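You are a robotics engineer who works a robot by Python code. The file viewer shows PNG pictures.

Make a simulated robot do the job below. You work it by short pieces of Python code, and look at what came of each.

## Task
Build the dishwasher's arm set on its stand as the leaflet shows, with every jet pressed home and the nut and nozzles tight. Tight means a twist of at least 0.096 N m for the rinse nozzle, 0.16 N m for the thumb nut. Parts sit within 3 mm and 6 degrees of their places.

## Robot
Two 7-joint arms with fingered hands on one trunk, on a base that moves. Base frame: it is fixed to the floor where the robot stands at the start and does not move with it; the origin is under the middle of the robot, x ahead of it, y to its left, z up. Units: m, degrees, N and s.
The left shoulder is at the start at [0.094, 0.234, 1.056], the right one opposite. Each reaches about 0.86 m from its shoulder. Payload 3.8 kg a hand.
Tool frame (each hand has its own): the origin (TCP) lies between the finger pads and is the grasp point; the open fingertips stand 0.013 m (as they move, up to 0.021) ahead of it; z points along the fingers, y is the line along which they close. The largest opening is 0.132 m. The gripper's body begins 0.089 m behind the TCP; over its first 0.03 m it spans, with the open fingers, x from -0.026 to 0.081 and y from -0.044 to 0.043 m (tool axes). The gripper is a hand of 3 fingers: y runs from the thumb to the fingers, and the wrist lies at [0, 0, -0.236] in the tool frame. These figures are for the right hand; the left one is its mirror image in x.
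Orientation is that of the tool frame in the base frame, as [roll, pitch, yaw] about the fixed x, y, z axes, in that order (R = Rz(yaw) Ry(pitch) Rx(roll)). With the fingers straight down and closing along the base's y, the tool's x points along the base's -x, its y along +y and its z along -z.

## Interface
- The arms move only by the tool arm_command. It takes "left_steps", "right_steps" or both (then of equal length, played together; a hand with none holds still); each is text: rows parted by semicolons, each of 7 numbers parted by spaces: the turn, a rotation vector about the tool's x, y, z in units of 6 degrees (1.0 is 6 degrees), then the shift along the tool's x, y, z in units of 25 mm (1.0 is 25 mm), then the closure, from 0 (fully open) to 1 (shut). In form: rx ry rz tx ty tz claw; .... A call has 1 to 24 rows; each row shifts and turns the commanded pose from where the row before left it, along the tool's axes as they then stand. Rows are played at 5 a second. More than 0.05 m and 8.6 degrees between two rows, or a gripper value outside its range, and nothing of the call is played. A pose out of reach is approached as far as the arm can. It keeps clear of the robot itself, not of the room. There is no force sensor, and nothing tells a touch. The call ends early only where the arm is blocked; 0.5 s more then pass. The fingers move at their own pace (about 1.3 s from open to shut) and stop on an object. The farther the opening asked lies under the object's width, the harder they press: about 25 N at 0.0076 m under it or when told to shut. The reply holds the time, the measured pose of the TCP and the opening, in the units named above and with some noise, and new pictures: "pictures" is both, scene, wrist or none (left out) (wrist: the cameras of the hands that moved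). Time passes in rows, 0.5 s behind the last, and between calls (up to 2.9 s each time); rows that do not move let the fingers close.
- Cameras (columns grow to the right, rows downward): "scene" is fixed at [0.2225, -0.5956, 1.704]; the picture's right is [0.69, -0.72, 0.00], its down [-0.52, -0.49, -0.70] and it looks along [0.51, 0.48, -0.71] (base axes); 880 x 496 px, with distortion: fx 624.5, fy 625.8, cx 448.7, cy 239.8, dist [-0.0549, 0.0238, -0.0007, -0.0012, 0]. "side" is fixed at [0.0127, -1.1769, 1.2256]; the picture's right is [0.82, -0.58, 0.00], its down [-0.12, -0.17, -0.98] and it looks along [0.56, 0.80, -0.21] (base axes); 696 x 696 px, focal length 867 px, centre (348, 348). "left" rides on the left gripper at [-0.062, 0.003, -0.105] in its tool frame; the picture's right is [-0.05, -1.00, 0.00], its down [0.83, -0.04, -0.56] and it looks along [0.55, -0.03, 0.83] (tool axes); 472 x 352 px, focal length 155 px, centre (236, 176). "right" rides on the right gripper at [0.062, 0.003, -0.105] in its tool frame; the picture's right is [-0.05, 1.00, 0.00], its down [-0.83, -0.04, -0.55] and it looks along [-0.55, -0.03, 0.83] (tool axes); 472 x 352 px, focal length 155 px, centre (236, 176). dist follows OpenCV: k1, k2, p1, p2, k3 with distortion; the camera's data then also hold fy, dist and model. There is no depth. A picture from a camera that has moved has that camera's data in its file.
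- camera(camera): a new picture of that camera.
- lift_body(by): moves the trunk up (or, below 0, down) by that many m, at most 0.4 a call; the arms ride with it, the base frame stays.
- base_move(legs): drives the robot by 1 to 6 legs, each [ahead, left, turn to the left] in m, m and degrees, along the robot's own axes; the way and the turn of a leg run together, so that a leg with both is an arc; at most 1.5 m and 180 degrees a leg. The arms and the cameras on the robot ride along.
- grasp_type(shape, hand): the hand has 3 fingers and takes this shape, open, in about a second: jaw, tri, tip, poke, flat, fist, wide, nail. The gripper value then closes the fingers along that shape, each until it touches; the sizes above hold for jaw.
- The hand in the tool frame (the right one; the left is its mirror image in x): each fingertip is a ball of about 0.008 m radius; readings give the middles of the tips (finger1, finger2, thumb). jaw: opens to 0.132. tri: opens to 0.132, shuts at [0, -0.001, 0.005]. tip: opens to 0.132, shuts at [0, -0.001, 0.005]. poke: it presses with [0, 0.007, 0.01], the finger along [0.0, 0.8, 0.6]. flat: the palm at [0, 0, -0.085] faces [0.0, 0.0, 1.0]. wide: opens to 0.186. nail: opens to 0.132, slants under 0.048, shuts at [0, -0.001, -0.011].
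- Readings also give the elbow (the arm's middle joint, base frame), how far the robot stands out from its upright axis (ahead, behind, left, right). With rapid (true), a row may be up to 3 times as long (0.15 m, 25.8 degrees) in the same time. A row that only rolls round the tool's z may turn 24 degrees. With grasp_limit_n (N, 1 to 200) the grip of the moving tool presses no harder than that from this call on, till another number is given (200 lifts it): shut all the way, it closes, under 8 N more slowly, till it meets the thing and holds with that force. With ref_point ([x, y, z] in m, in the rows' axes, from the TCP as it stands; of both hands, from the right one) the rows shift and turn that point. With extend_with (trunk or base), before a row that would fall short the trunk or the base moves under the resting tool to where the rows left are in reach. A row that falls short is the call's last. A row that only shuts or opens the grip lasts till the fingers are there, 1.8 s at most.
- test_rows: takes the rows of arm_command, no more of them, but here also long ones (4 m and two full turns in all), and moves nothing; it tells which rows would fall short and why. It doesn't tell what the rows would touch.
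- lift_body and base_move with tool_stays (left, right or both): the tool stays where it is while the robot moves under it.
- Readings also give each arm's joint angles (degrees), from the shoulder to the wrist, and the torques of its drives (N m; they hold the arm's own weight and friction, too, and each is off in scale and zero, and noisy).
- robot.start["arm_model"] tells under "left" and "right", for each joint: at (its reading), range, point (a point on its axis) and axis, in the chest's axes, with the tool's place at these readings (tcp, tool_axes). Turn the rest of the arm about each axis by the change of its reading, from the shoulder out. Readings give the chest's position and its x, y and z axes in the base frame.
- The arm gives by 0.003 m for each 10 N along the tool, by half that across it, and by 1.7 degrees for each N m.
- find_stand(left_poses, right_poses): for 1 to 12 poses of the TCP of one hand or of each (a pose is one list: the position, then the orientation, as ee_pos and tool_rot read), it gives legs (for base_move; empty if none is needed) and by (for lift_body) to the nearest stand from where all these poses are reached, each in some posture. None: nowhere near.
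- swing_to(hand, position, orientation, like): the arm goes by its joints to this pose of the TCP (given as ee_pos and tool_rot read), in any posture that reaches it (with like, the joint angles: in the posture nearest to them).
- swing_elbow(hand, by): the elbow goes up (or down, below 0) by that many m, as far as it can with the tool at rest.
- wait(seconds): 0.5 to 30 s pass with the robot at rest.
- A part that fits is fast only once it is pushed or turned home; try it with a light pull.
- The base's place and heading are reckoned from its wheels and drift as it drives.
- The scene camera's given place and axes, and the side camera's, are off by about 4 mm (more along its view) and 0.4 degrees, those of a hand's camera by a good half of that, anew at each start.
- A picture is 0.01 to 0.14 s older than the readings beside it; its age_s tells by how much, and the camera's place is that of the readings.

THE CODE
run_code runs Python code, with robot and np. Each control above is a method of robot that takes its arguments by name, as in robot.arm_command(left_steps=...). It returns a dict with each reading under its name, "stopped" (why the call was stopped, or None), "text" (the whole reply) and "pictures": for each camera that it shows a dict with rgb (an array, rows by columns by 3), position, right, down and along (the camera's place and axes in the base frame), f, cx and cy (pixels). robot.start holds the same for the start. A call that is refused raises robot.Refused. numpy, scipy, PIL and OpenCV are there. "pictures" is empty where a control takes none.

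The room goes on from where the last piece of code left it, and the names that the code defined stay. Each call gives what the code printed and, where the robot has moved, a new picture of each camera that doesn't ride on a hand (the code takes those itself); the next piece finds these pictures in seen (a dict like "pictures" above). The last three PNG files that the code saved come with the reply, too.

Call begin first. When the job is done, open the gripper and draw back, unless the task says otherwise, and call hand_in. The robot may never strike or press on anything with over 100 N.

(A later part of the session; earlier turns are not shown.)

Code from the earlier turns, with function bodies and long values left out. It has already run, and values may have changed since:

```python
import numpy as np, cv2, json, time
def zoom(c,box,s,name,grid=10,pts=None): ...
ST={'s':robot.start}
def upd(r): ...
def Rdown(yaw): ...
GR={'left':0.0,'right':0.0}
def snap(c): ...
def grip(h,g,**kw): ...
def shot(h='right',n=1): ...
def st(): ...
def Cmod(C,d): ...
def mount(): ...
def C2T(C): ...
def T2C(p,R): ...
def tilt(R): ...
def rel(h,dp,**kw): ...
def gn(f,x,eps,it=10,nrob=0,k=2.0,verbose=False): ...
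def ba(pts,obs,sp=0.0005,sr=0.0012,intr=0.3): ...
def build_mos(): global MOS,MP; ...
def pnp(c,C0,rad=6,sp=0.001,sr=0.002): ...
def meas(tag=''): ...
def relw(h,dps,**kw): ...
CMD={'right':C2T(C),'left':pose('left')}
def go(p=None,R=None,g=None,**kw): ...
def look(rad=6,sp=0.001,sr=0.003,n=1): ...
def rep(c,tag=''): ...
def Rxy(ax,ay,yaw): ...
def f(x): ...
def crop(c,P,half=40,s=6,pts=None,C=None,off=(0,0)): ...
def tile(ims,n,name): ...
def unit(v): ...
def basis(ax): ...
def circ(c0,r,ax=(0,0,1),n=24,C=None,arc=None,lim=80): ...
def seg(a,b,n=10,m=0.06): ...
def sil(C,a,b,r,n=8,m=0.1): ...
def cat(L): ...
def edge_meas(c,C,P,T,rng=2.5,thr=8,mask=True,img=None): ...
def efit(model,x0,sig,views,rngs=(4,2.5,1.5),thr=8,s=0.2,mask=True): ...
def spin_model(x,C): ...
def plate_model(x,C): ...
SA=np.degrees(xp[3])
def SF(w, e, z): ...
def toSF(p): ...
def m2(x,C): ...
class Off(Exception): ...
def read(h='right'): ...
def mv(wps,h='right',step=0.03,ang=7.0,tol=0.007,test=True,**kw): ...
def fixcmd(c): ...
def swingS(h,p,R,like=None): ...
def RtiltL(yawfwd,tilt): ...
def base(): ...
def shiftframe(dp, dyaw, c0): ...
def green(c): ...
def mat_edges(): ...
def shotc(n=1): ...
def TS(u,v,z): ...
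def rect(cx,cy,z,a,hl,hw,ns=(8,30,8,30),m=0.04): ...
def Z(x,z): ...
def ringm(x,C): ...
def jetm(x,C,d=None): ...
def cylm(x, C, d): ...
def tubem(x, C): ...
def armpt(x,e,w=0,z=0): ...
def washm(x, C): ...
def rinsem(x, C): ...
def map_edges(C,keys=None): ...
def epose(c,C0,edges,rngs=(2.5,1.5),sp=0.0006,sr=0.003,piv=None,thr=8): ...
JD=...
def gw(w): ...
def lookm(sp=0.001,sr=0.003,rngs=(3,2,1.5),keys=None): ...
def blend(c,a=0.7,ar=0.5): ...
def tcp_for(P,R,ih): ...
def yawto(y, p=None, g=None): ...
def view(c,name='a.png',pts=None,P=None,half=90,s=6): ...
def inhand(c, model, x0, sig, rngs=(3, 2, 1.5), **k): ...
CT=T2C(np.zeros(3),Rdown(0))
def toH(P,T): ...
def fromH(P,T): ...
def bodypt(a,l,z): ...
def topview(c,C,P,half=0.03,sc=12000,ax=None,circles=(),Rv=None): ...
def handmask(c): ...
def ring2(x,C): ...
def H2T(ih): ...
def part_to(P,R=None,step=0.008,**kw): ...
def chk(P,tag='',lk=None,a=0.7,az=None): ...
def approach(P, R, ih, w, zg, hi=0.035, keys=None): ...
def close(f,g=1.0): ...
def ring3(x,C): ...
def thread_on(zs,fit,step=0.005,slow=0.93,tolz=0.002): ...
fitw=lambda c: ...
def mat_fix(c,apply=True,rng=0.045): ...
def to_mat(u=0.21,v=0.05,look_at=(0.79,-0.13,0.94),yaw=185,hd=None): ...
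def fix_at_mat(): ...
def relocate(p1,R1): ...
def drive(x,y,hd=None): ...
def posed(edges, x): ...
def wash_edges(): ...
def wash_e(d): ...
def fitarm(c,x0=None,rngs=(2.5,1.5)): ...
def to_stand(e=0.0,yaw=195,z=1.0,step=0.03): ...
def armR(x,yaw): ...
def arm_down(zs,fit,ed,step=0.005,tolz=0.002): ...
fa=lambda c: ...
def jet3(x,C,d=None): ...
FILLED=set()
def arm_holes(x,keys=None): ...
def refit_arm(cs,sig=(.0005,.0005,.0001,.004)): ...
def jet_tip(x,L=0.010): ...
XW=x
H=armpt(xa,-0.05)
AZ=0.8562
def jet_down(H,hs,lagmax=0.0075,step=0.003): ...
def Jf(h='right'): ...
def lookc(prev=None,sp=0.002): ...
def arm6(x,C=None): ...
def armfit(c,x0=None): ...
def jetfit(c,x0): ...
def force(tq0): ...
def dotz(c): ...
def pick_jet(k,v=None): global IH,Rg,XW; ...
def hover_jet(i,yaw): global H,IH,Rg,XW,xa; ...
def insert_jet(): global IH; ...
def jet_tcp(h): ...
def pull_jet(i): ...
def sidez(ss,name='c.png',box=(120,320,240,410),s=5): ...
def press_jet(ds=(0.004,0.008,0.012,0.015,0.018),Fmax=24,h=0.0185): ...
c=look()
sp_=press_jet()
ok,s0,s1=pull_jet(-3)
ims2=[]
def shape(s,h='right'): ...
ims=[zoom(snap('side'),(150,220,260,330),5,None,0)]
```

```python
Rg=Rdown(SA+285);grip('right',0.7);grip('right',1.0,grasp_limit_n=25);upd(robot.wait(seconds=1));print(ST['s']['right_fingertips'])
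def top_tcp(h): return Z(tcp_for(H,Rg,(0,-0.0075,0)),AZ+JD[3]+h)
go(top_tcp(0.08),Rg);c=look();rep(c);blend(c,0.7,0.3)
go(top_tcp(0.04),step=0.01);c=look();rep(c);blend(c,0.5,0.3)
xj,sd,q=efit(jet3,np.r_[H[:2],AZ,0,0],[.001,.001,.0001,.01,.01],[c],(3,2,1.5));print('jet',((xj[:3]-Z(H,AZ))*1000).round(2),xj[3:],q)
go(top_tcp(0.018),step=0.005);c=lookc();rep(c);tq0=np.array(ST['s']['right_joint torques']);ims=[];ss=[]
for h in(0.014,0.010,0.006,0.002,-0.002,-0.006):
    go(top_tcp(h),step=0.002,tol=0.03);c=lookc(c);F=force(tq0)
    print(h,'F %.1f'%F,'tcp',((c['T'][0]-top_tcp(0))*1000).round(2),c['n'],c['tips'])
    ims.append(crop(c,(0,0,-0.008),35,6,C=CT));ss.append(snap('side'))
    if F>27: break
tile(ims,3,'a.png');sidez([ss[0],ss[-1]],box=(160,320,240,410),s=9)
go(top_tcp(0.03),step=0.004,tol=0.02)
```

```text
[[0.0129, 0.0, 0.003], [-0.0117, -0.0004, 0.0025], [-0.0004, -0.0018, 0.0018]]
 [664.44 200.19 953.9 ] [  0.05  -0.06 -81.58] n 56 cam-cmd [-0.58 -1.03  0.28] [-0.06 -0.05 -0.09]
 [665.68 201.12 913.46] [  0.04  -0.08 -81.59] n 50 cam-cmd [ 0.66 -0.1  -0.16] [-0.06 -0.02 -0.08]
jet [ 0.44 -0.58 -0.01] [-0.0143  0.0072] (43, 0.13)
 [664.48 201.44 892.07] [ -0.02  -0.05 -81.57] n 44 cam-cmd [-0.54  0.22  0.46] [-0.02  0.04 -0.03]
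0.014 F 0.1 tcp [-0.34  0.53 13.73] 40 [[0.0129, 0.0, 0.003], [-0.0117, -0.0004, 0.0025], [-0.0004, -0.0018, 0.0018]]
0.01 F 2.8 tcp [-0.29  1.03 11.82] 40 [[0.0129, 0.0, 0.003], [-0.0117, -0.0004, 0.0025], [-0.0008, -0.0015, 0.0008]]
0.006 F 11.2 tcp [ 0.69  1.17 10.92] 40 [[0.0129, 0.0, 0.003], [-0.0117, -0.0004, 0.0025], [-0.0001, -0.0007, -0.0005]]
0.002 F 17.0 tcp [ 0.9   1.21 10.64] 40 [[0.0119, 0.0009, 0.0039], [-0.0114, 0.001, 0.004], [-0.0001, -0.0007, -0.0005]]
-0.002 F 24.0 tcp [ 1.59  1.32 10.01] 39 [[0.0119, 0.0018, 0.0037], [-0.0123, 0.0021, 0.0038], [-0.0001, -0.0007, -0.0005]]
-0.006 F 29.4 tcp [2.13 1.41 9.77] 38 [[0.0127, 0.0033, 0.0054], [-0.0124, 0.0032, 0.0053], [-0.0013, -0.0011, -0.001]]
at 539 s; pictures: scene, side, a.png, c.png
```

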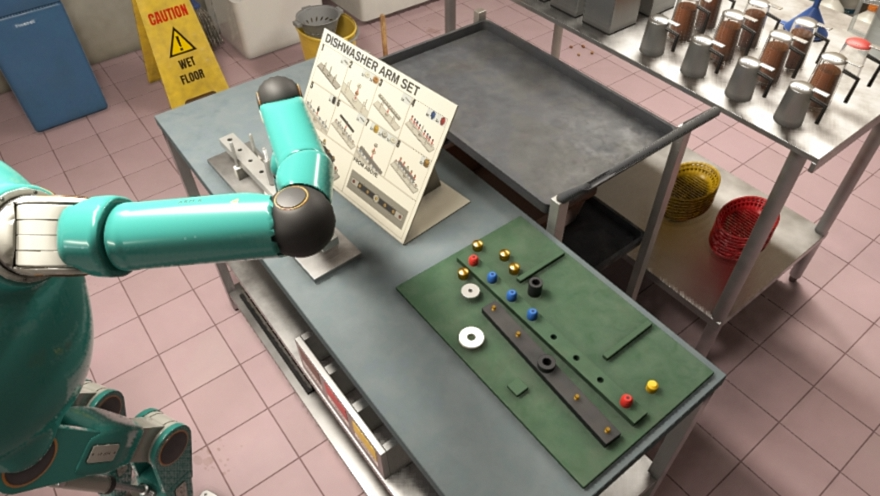

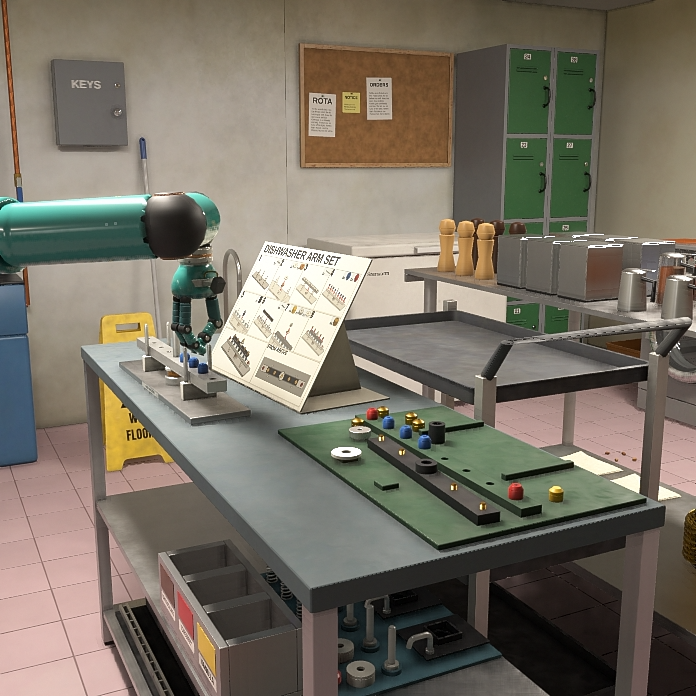

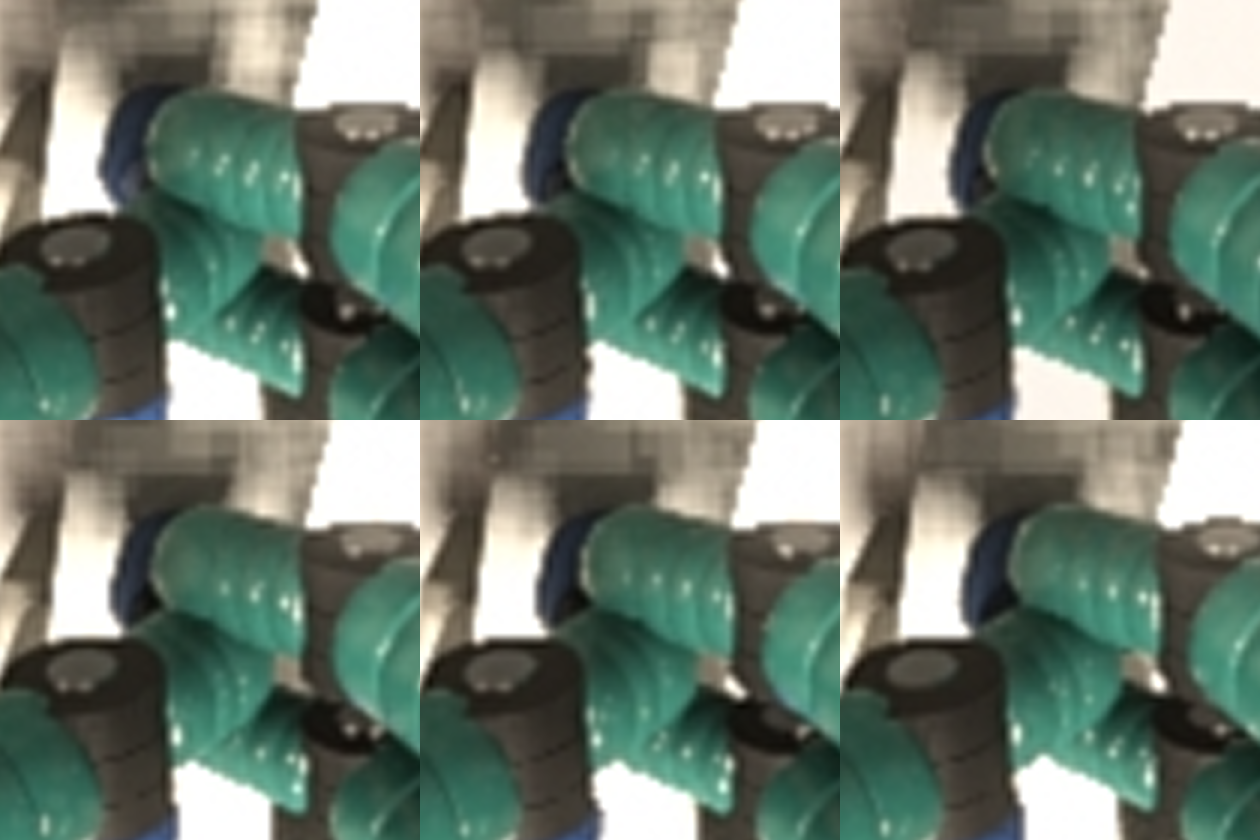

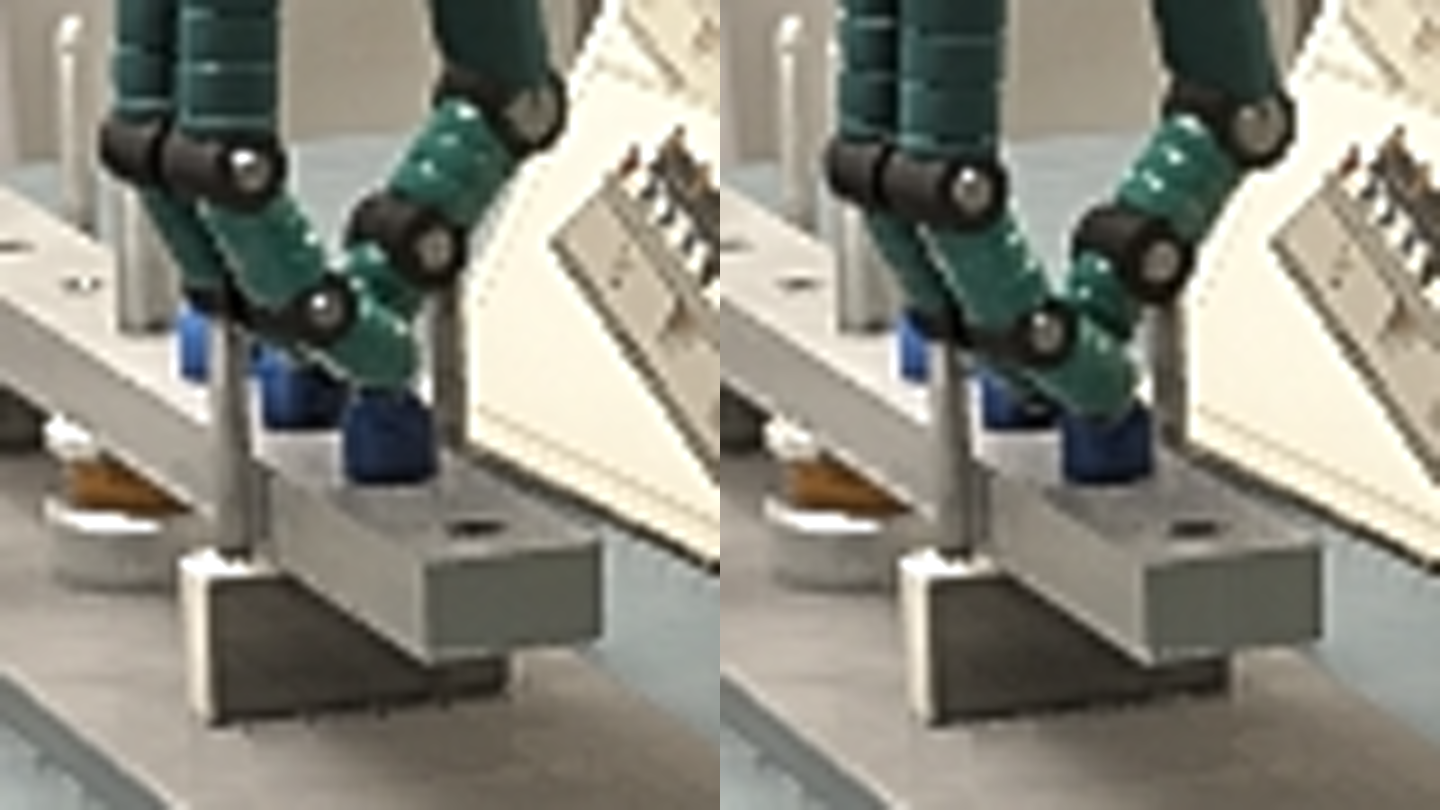

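```python
go(top_tcp(0.05),step=0.01);grip('right',gw(0.028));upd(robot.wait(seconds=0.5));print(ST['s']['right_fingertips'])
go(jet_tcp(0.045),step=0.01);c=look();rep(c);blend(c,0.5,0.3);go(jet_tcp(0.028),step=0.006);c=look();rep(c);blend(c,0.4,0.3)
ok,s0,s1=pull_jet(-3);print('FAST' if ok else 'NOT FAST');sidez([s0,s1],box=(160,320,240,410),s=9)
```

```text
[[0.0122, 0.0221, 0.0044], [-0.0122, 0.0218, 0.0051], [0.0006, -0.0224, 0.004]]
 [674.57 202.44 900.81] [ -0.05  -0.05 -81.53] n 35 cam-cmd [-0.83 -0.33 -0.39] [-0.01  0.07  0.01]
 [675.21 203.21 884.12] [ -0.03  -0.06 -81.57] n 27 cam-cmd [-0.2   0.43 -0.08] [-0.02  0.03 -0.04]
closed 0.0095 [[0.012, 0.0123, 0.0048], [-0.0122, 0.012, 0.0048], [0.0006, -0.0134, 0.0041]]
 pull: hand rose 2.47, arm at the jet rose 2.01 pitch -0.43 (136, 0.209)
 arm z 0.43 pitch 0.23 jet gap -0.24
FAST
at 550 s; pictures: scene, side, c.png
```

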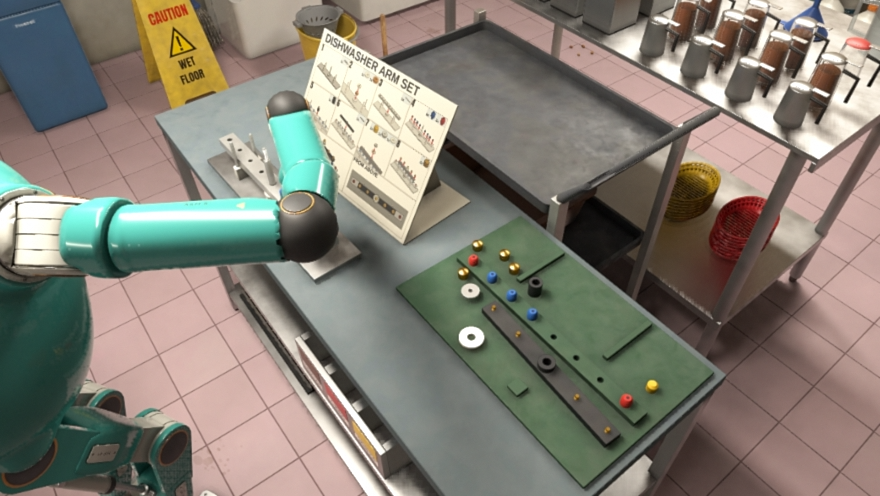

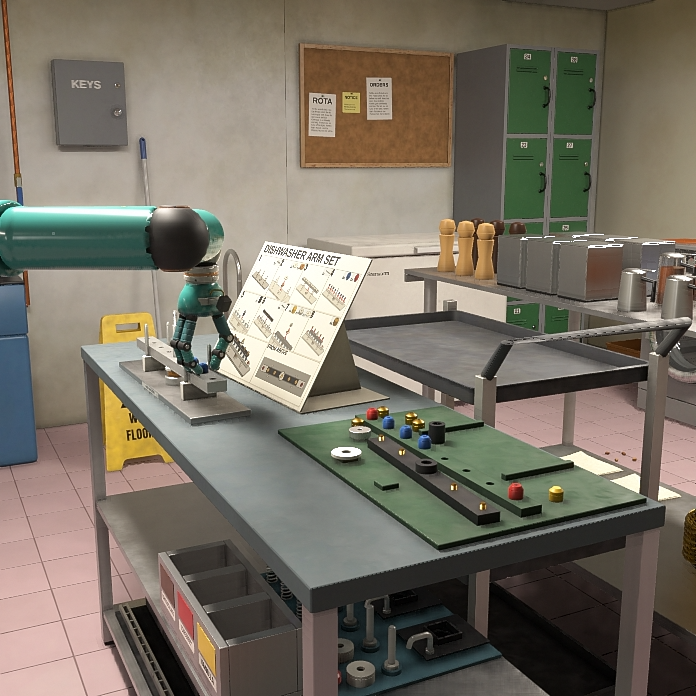

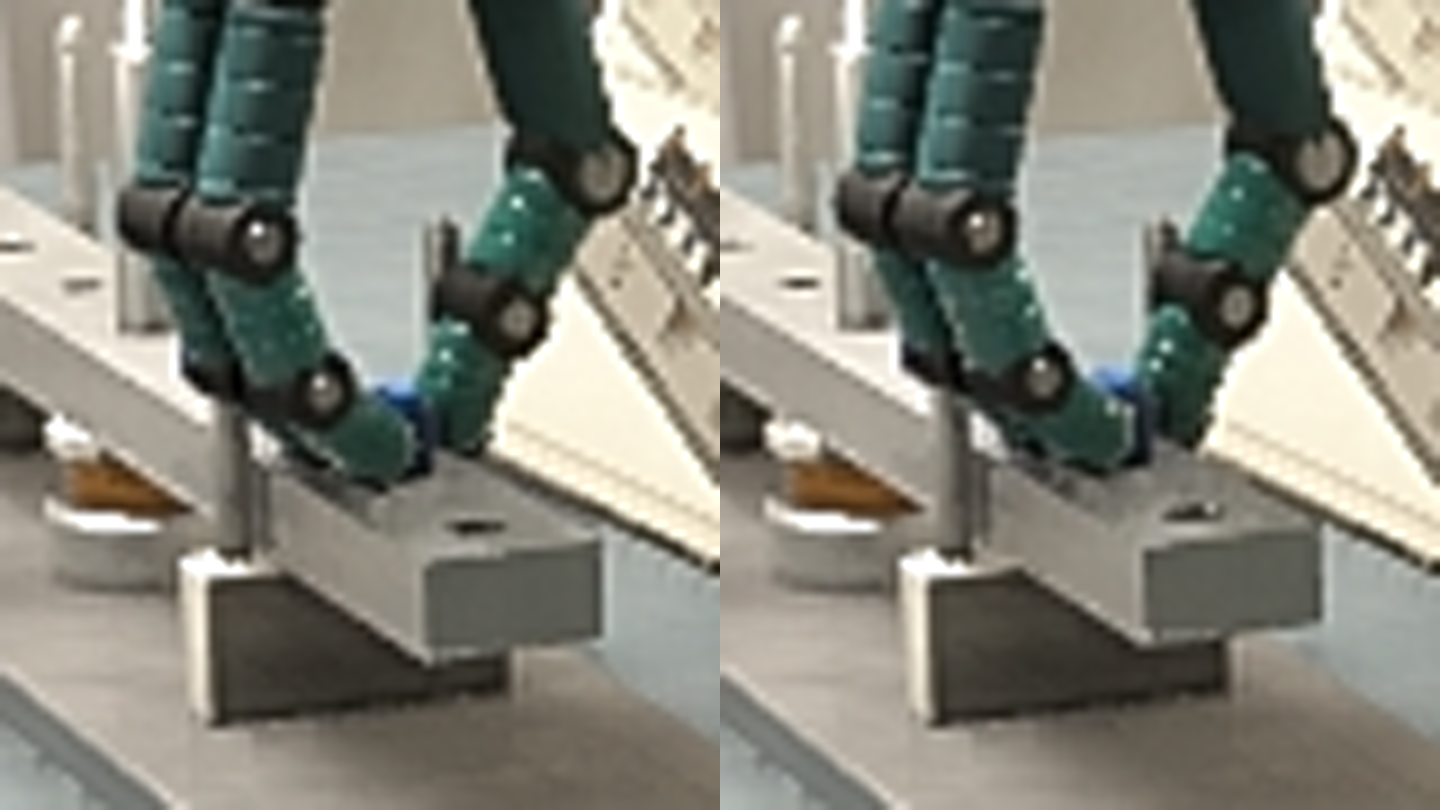

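```python
def leave():
    go(Z(CMD['right'][0],0.92),step=0.01);go(Z(CMD['right'][0],0.985))
def top_press(Fmax=27,hs=(0.012,0.006,0.001,-0.003,-0.006,-0.009)):
    go(Z(CMD['right'][0],AZ+0.055),step=0.008);grip('right',1.0,grasp_limit_n=25);upd(robot.wait(seconds=0.5))
    go(top_tcp(0.034),step=0.006);c=look();blend(c,0.5,0.3)
    go(top_tcp(0.018),step=0.005);c=lookc();tq0=np.array(ST['s']['right_joint torques']);print(' tips',c['tips'])
    for h in hs:
        go(top_tcp(h),step=0.002,tol=0.03);c=lookc(c);F=force(tq0)
        print(' top',h,'F %.1f'%F,'tcp',((c['T'][0]-top_tcp(0))*1000).round(2),c['n'])
        if F>Fmax: break
    s=snap('side');go(top_tcp(0.04),step=0.004,tol=0.02);grip('right',gw(0.028))
    go(jet_tcp(0.045),step=0.01);c=look();blend(c,0.5,0.3);go(jet_tcp(0.028),step=0.006);c=look();blend(c,0.4,0.3);return s
leave()
pick_jet('j4');hover_jet(1,SA+100);insert_jet()
sp_=top_press();FILLED.add(1);ok,s0,s1=pull_jet(1);print('FAST' if ok else 'NOT FAST');sidez([sp_,s0,s1],box=(120,300,240,410));leave()
```

```text
matfix 4.5 3.0 score 509 next 283
(409, 0.14)
fix [ 0.4 -0.1 -0.9] 0.39
 [ 817.66 -242.09  858.36] [ -0.08  -0.13 171.84] n (397, 0.231) cam-cmd [0.38 0.08 0.66] [-0.13  0.08 -0.16]
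 [ 817.43 -242.18  838.61] [ -0.1   -0.08 171.87] n (369, 0.204) cam-cmd [ 0.15  0.   -0.09] [-0.08  0.1  -0.13]
 [ 817.8  -241.99  823.25] [ -0.08  -0.06 171.83] n (341, 0.222) cam-cmd [0.52 0.19 0.55] [-0.04  0.05 -0.13]
closed 0.0098 [[0.0122, 0.0131, 0.005], [-0.0122, 0.01, 0.0056], [0.0001, -0.0131, 0.0029]]
ih [  0.05  -2.48 -14.59  18.5  -59.93] (49, 0.112)
ih [  0.05  -2.59 -14.46  30.05 -57.79] (49, 0.118) 0.0098
n 67
fix [-4.  -4.3  0.4] -0.27
0.95 part err [-0.38 -1.07  0.31] tilt [-0.15  0.02] n 39 open 0.0082 tq [12.37, 5.25, 5.05, -1.08, 0.11, 0.06, -0.12]
0.912 part err [ 0.08 -0.26 -0.46] tilt [-0.16 -0.04] n 28 open 0.0082 tq [11.97, 5.0, 4.99, -0.42, -0.07, -0.02, -0.09]
0.895 part err [ 0.19 -0.07  0.09] tilt [-0.15 -0.01] n 25 open 0.0082 tq [11.81, 4.92, 4.9, -0.64, -0.1, -0.02, -0.15]
ih [ -0.06  -2.64 -14.54  22.08 -12.36] [ -0.28  -2.52 -14.54]
arm [  0.02  -0.45 856.22] 0.268 (268, 0.175)
hole [0.02 0.16] 4.65 (64, 0.076)
0.024 err [-0.11  0.09  0.08] n 27 F -0.0 slip [0.02 0.  ]
0.016 err [-0.31  0.42  0.35] n 23 F 1.2 slip [ 0.08 -0.53]
0.0115 err [-0.24  0.49 -0.24] n 21 F 0.7 slip [ 0.08 -0.5 ]
0.007 err [-0.05 -0.26 -0.04] n 21 F 0.9 slip [ 0.1  -0.52]
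0.003 err [ 0.43 -0.17 -0.85] n 17 F 0.0 slip [ 0.08 -0.55]
0.0012 err [ 0.55 -0.14  0.02] n 17 F 0.8 slip [ 0.07 -0.54]
free jet [ 0.25  0.02 -1.38] [-0.0021  0.015 ] (69, 0.101)
 tips [[0.0122, 0.0022, 0.0039], [-0.0121, 0.0031, 0.0026], [0.0009, 0.0001, 0.001]]
 top 0.012 F 0.7 tcp [-0.06  0.1  12.58] 26
 top 0.006 F 4.5 tcp [0.87 0.38 9.04] 23
 top 0.001 F 9.1 tcp [2.23 1.61 4.47] 22
 top -0.003 F 12.0 tcp [2.49 2.22 1.98] 22
 top -0.006 F 14.4 tcp [2.74 2.41 0.31] 22
 top -0.009 F 17.7 tcp [ 3.49  2.59 -1.54] 21
closed 0.0088 [[0.0118, 0.0124, 0.0046], [-0.0125, 0.0134, 0.005], [0.0002, -0.0128, 0.0038]]
 pull: hand rose 2.99, arm at the jet rose 2.53 pitch 0.92 (104, 0.228)
 arm z -0.63 pitch -0.15 jet gap -1.16
FAST
at 620 s; pictures: scene, side, b.png, a.png, c.png
```

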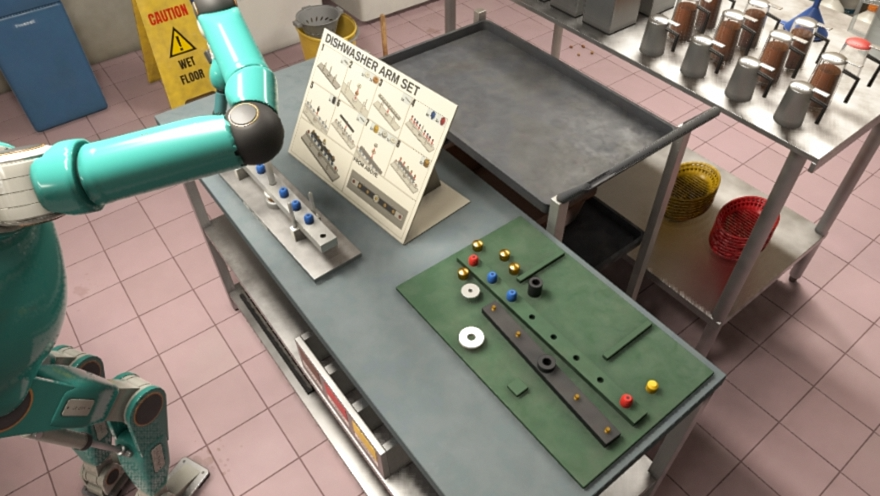

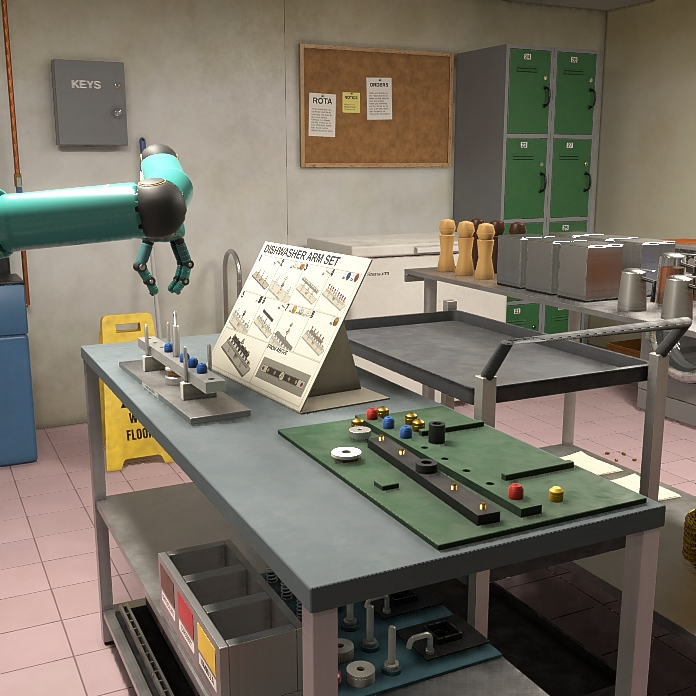

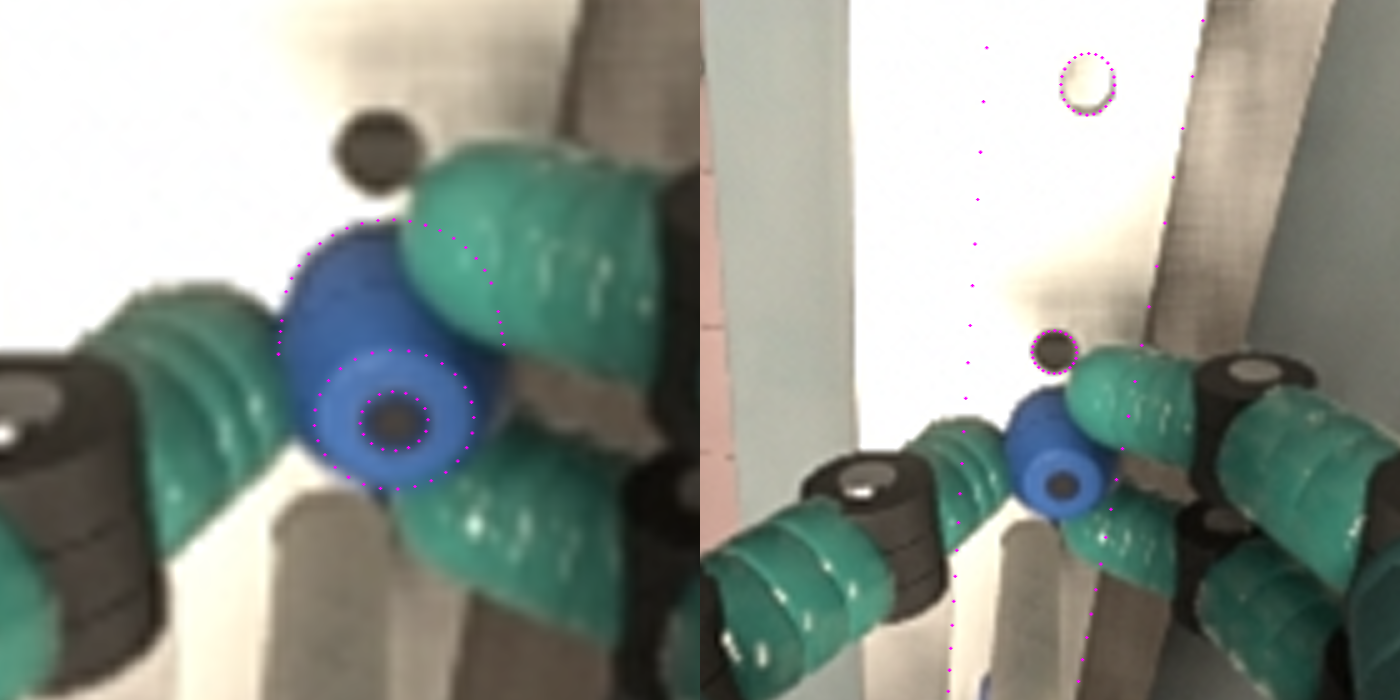

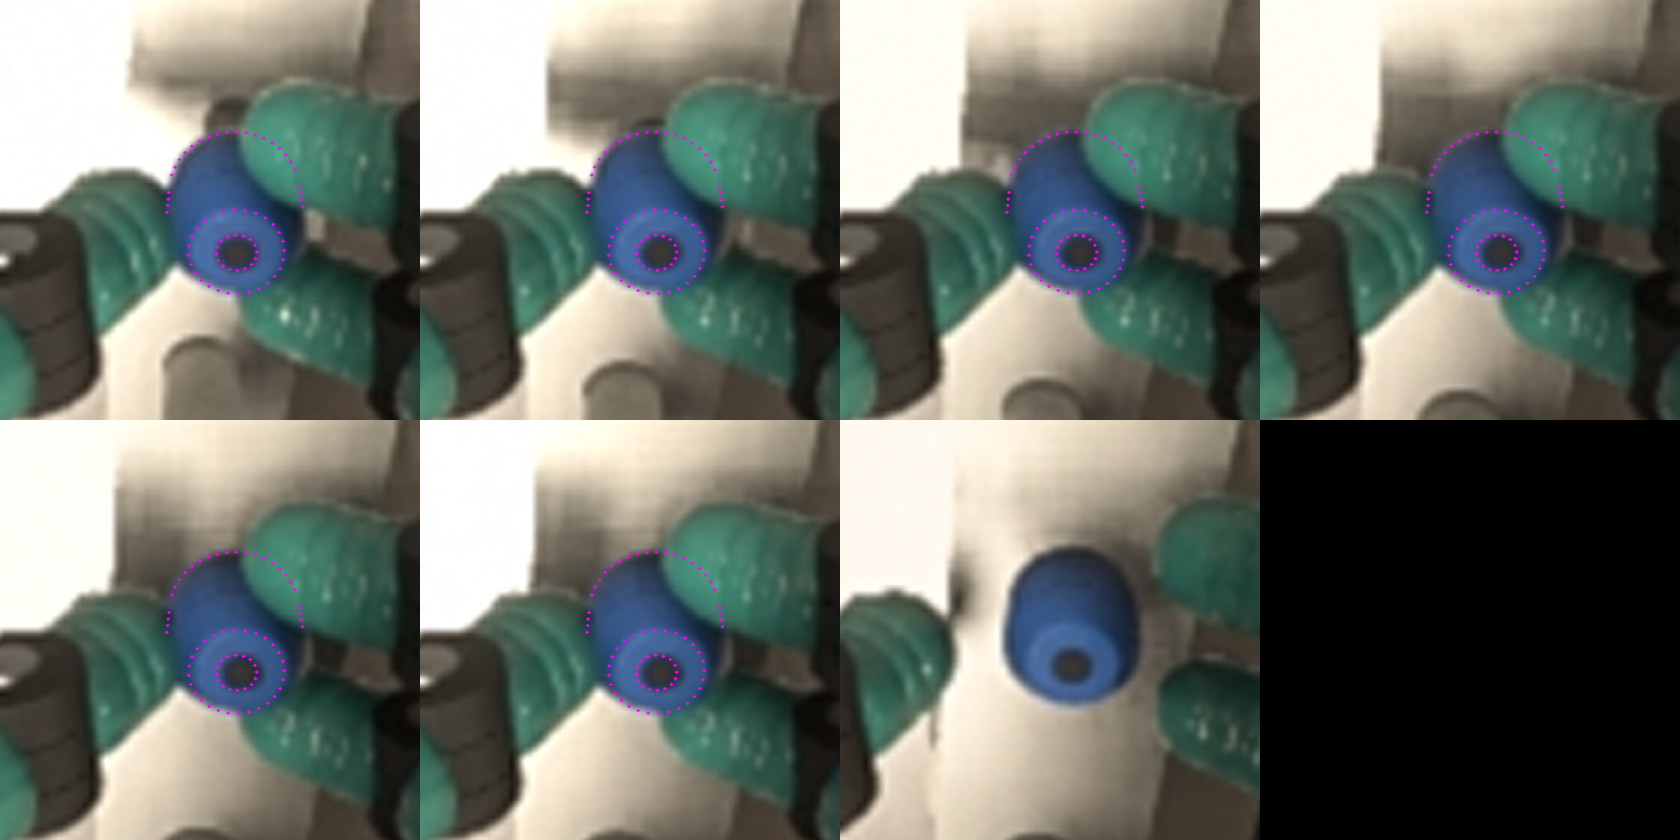

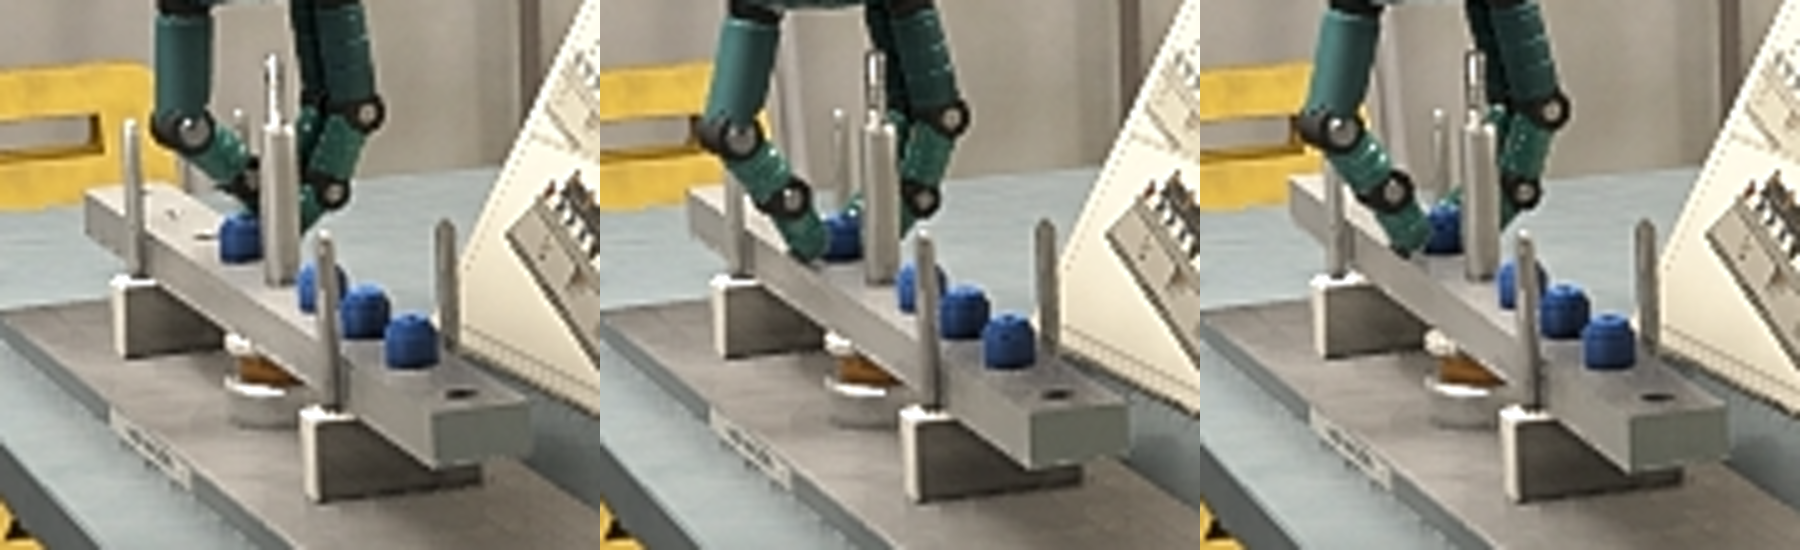

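```python
def top_press(Fmax=25,hs=(0.012,0.007,0.002,-0.002,-0.005,-0.008),back=True):
    go(Z(CMD['right'][0],max(CMD['right'][0][2],AZ+0.055)),step=0.008);grip('right',1.0,grasp_limit_n=25);upd(robot.wait(seconds=1.0))
    ty=ST['s']['right_fingertips'][2][1]
    T=lambda h:Z(tcp_for(H,Rg,(0,ty-0.0025,0)),AZ+JD[3]+h)-0.1*max(0,0.012-h)*np.array([0.85,0.5,0])
    go(T(0.034),step=0.008);c=look();blend(c,0.5,0.3)
    go(T(0.018),step=0.005);c=lookc();tq0=np.array(ST['s']['right_joint torques']);print(' tips',c['tips'])
    for h in hs:
        go(T(h),step=0.002,tol=0.03);c=lookc(c);F=force(tq0);d=c['T'][0]-T(0.012)
        print(' top',h,'F %.1f'%F,'tcp',(d*1000).round(2),c['n'],c['tips'][2])
        if F>Fmax or d[2]<-0.008: break
    s=snap('side');go(T(0.04),step=0.004,tol=0.02)
    if back:
        grip('right',gw(0.028));go(jet_tcp(0.045),step=0.01);c=look();blend(c,0.5,0.3);go(jet_tcp(0.028),step=0.006);c=look();blend(c,0.4,0.3)
    return s
pick_jet('j3');hover_jet(2,SA+75);insert_jet()
sp_=top_press();FILLED.add(2);ok,s0,s1=pull_jet(2);print('FAST' if ok else 'NOT FAST');sidez([sp_,s0,s1],box=(120,300,240,410));leave()
```

```text
matfix 0.0 4.5 score 483 next 273
(373, 0.141)
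fix [ 1.9 -0.8  0.4] -0.29
 [ 826.24 -187.65  857.48] [  0.1   -0.28 172.32] n (335, 0.19) cam-cmd [ 0.62  0.11 -0.22] [-0.28 -0.1   0.32]
 [ 825.53 -187.38  838.81] [ -0.25   0.07 171.82] n (326, 0.213) cam-cmd [-0.09  0.37  0.11] [ 0.07  0.25 -0.18]
 [ 825.56 -187.26  823.46] [ -0.27   0.05 171.81] n (292, 0.244) cam-cmd [-0.06  0.5   0.76] [ 0.03  0.19 -0.13]
closed 0.0104 [[0.0119, 0.0135, 0.0046], [-0.0121, 0.0123, 0.005], [0.0004, -0.0119, 0.0038]]
ih [ -0.51  -3.28 -14.62  18.7  -55.46] (53, 0.128)
ih [ -0.73  -3.09 -14.22  48.09 -71.4 ] (48, 0.095) 0.0101
Traceback (most recent call last):
  File "code68", line 16, in <module>
    pick_jet('j3');hover_jet(2,SA+75);insert_jet()
    ~~~~~~~~^^^^^^
  File "code59", line 15, in pick_jet
    if q[0]<35 or q[1]>0.3 or np.hypot(x[3],x[4])>0.08: Image.fromarray(crop(c,(0,0,-0.004),30,12,jet3(x,CT)[0],C=CT)).save('a.png');raise Off('jet not held well')
                                                                                                                                     ^^^^^^^^^^^^^^^^^^^^^^^^^^^^^^
Off: jet not held well
at 644 s; pictures: scene, side, a.png
```

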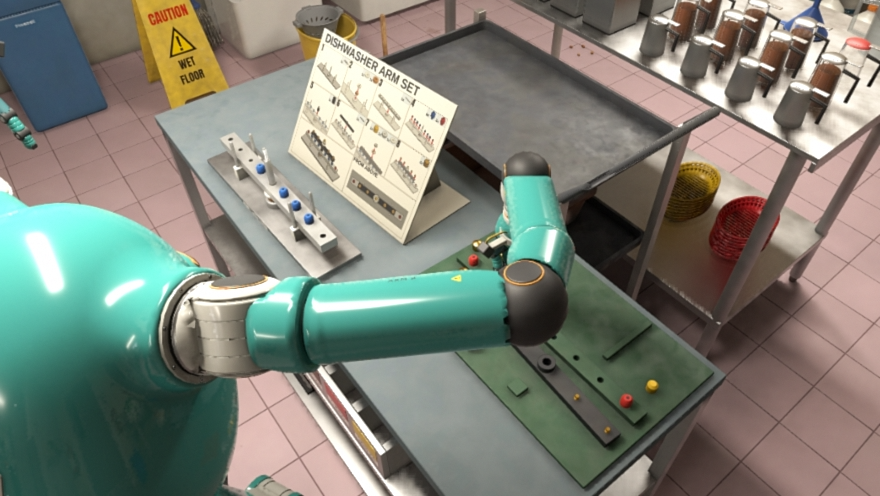

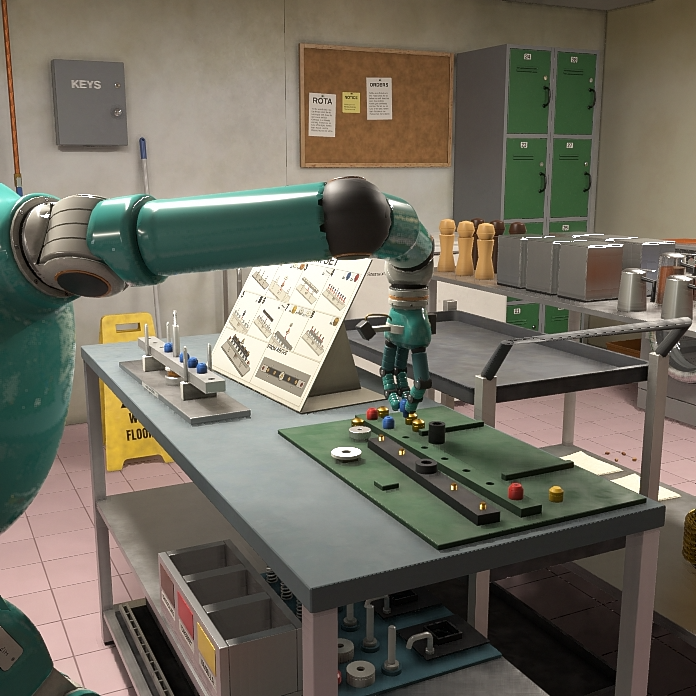

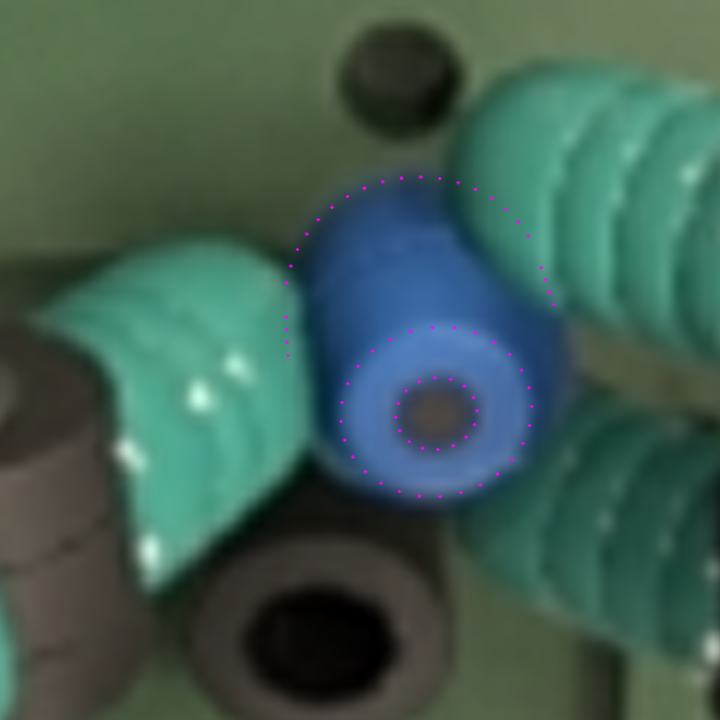

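```python
XW[3:]*=0.4;XW[:2]=[-0.0002,-0.0036]
hover_jet(2,SA+75)
print(XW)
if np.hypot(*XW[3:])>0.065: raise Off('tilted')
insert_jet()
sp_=top_press();FILLED.add(2);ok,s0,s1=pull_jet(2);print('FAST' if ok else 'NOT FAST');sidez([sp_,s0,s1],box=(120,300,240,410));leave()
```

```text
n 71
fix [-4.8 -7.5  0.4] -0.61
0.95 part err [-0.38 -1.04  1.1 ] tilt [-0.01  0.01] n 64 open 0.0097 tq [13.08, 4.48, 4.91, -0.96, -0.05, 0.0, -0.09]
0.912 part err [0.29 0.79 0.14] tilt [ 0.02 -0.  ] n 52 open 0.0097 tq [12.72, 4.69, 4.98, -0.28, -0.02, -0.01, -0.09]
0.895 part err [-0.15 -0.36  0.2 ] tilt [-0.02  0.02] n 47 open 0.0097 tq [13.5, 4.67, 4.85, -0.79, -0.13, 0.06, -0.08]
ih [ -0.93  -3.46 -14.37  27.56 -11.36] [ -1.2   -3.35 -14.37]
arm [  0.06  -0.14 856.22] -0.384 (285, 0.154)
hole [-0.    0.07] 4.62 (64, 0.095)
[-0.0009 -0.0035 -0.0144  0.0276 -0.0114]
0.024 err [ 0.33 -0.04 -0.85] n 43 F -0.0 slip [0.03 0.  ]
0.016 err [ 0.29 -0.31 -0.65] n 41 F -0.3 slip [0.06 0.1 ]
0.0115 err [-0.31  0.61  0.22] n 42 F 0.3 slip [0.04 0.08]
0.007 err [-0.06  0.13 -0.28] n 41 F 0.1 slip [-0.04  0.13]
0.003 err [ 0.04 -0.12 -0.23] n 38 F 0.3 slip [-0.09  0.1 ]
0.0012 err [ 0.1  -0.23 -0.09] n 38 F 0.1 slip [-0.01  0.12]
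free jet [-0.52 -0.19 -1.24] [-0.0021  0.0002] (70, 0.164)
 tips [[0.0121, 0.0014, 0.0045], [-0.0114, 0.0027, 0.003], [-0.0001, -0.0009, 0.0018]]
 top 0.012 F -0.2 tcp [-0.04  0.57  0.24] 45 [-0.0001, -0.0009, 0.0018]
 top 0.007 F 8.0 tcp [-0.55  0.68 -0.95] 45 [-0.0003, 0.0007, 0.0009]
 top 0.002 F 15.5 tcp [-0.86  0.75 -1.35] 45 [-0.0003, 0.0007, 0.0009]
 top -0.002 F 20.5 tcp [-0.94  0.79 -1.45] 45 [0.0001, 0.0003, 0.0]
 top -0.005 F 25.8 tcp [-1.34  0.89 -1.75] 45 [0.0001, 0.0003, 0.0]
closed 0.0087 [[0.0123, 0.012, 0.0051], [-0.0124, 0.0138, 0.005], [0.0001, -0.0123, 0.0036]]
 pull: hand rose 3.44, arm at the jet rose 3.05 pitch 0.79 (102, 0.21)
 arm z -0.21 pitch -0.12 jet gap 0.13
FAST
at 690 s; pictures: scene, side, b.png, a.png, c.png
```

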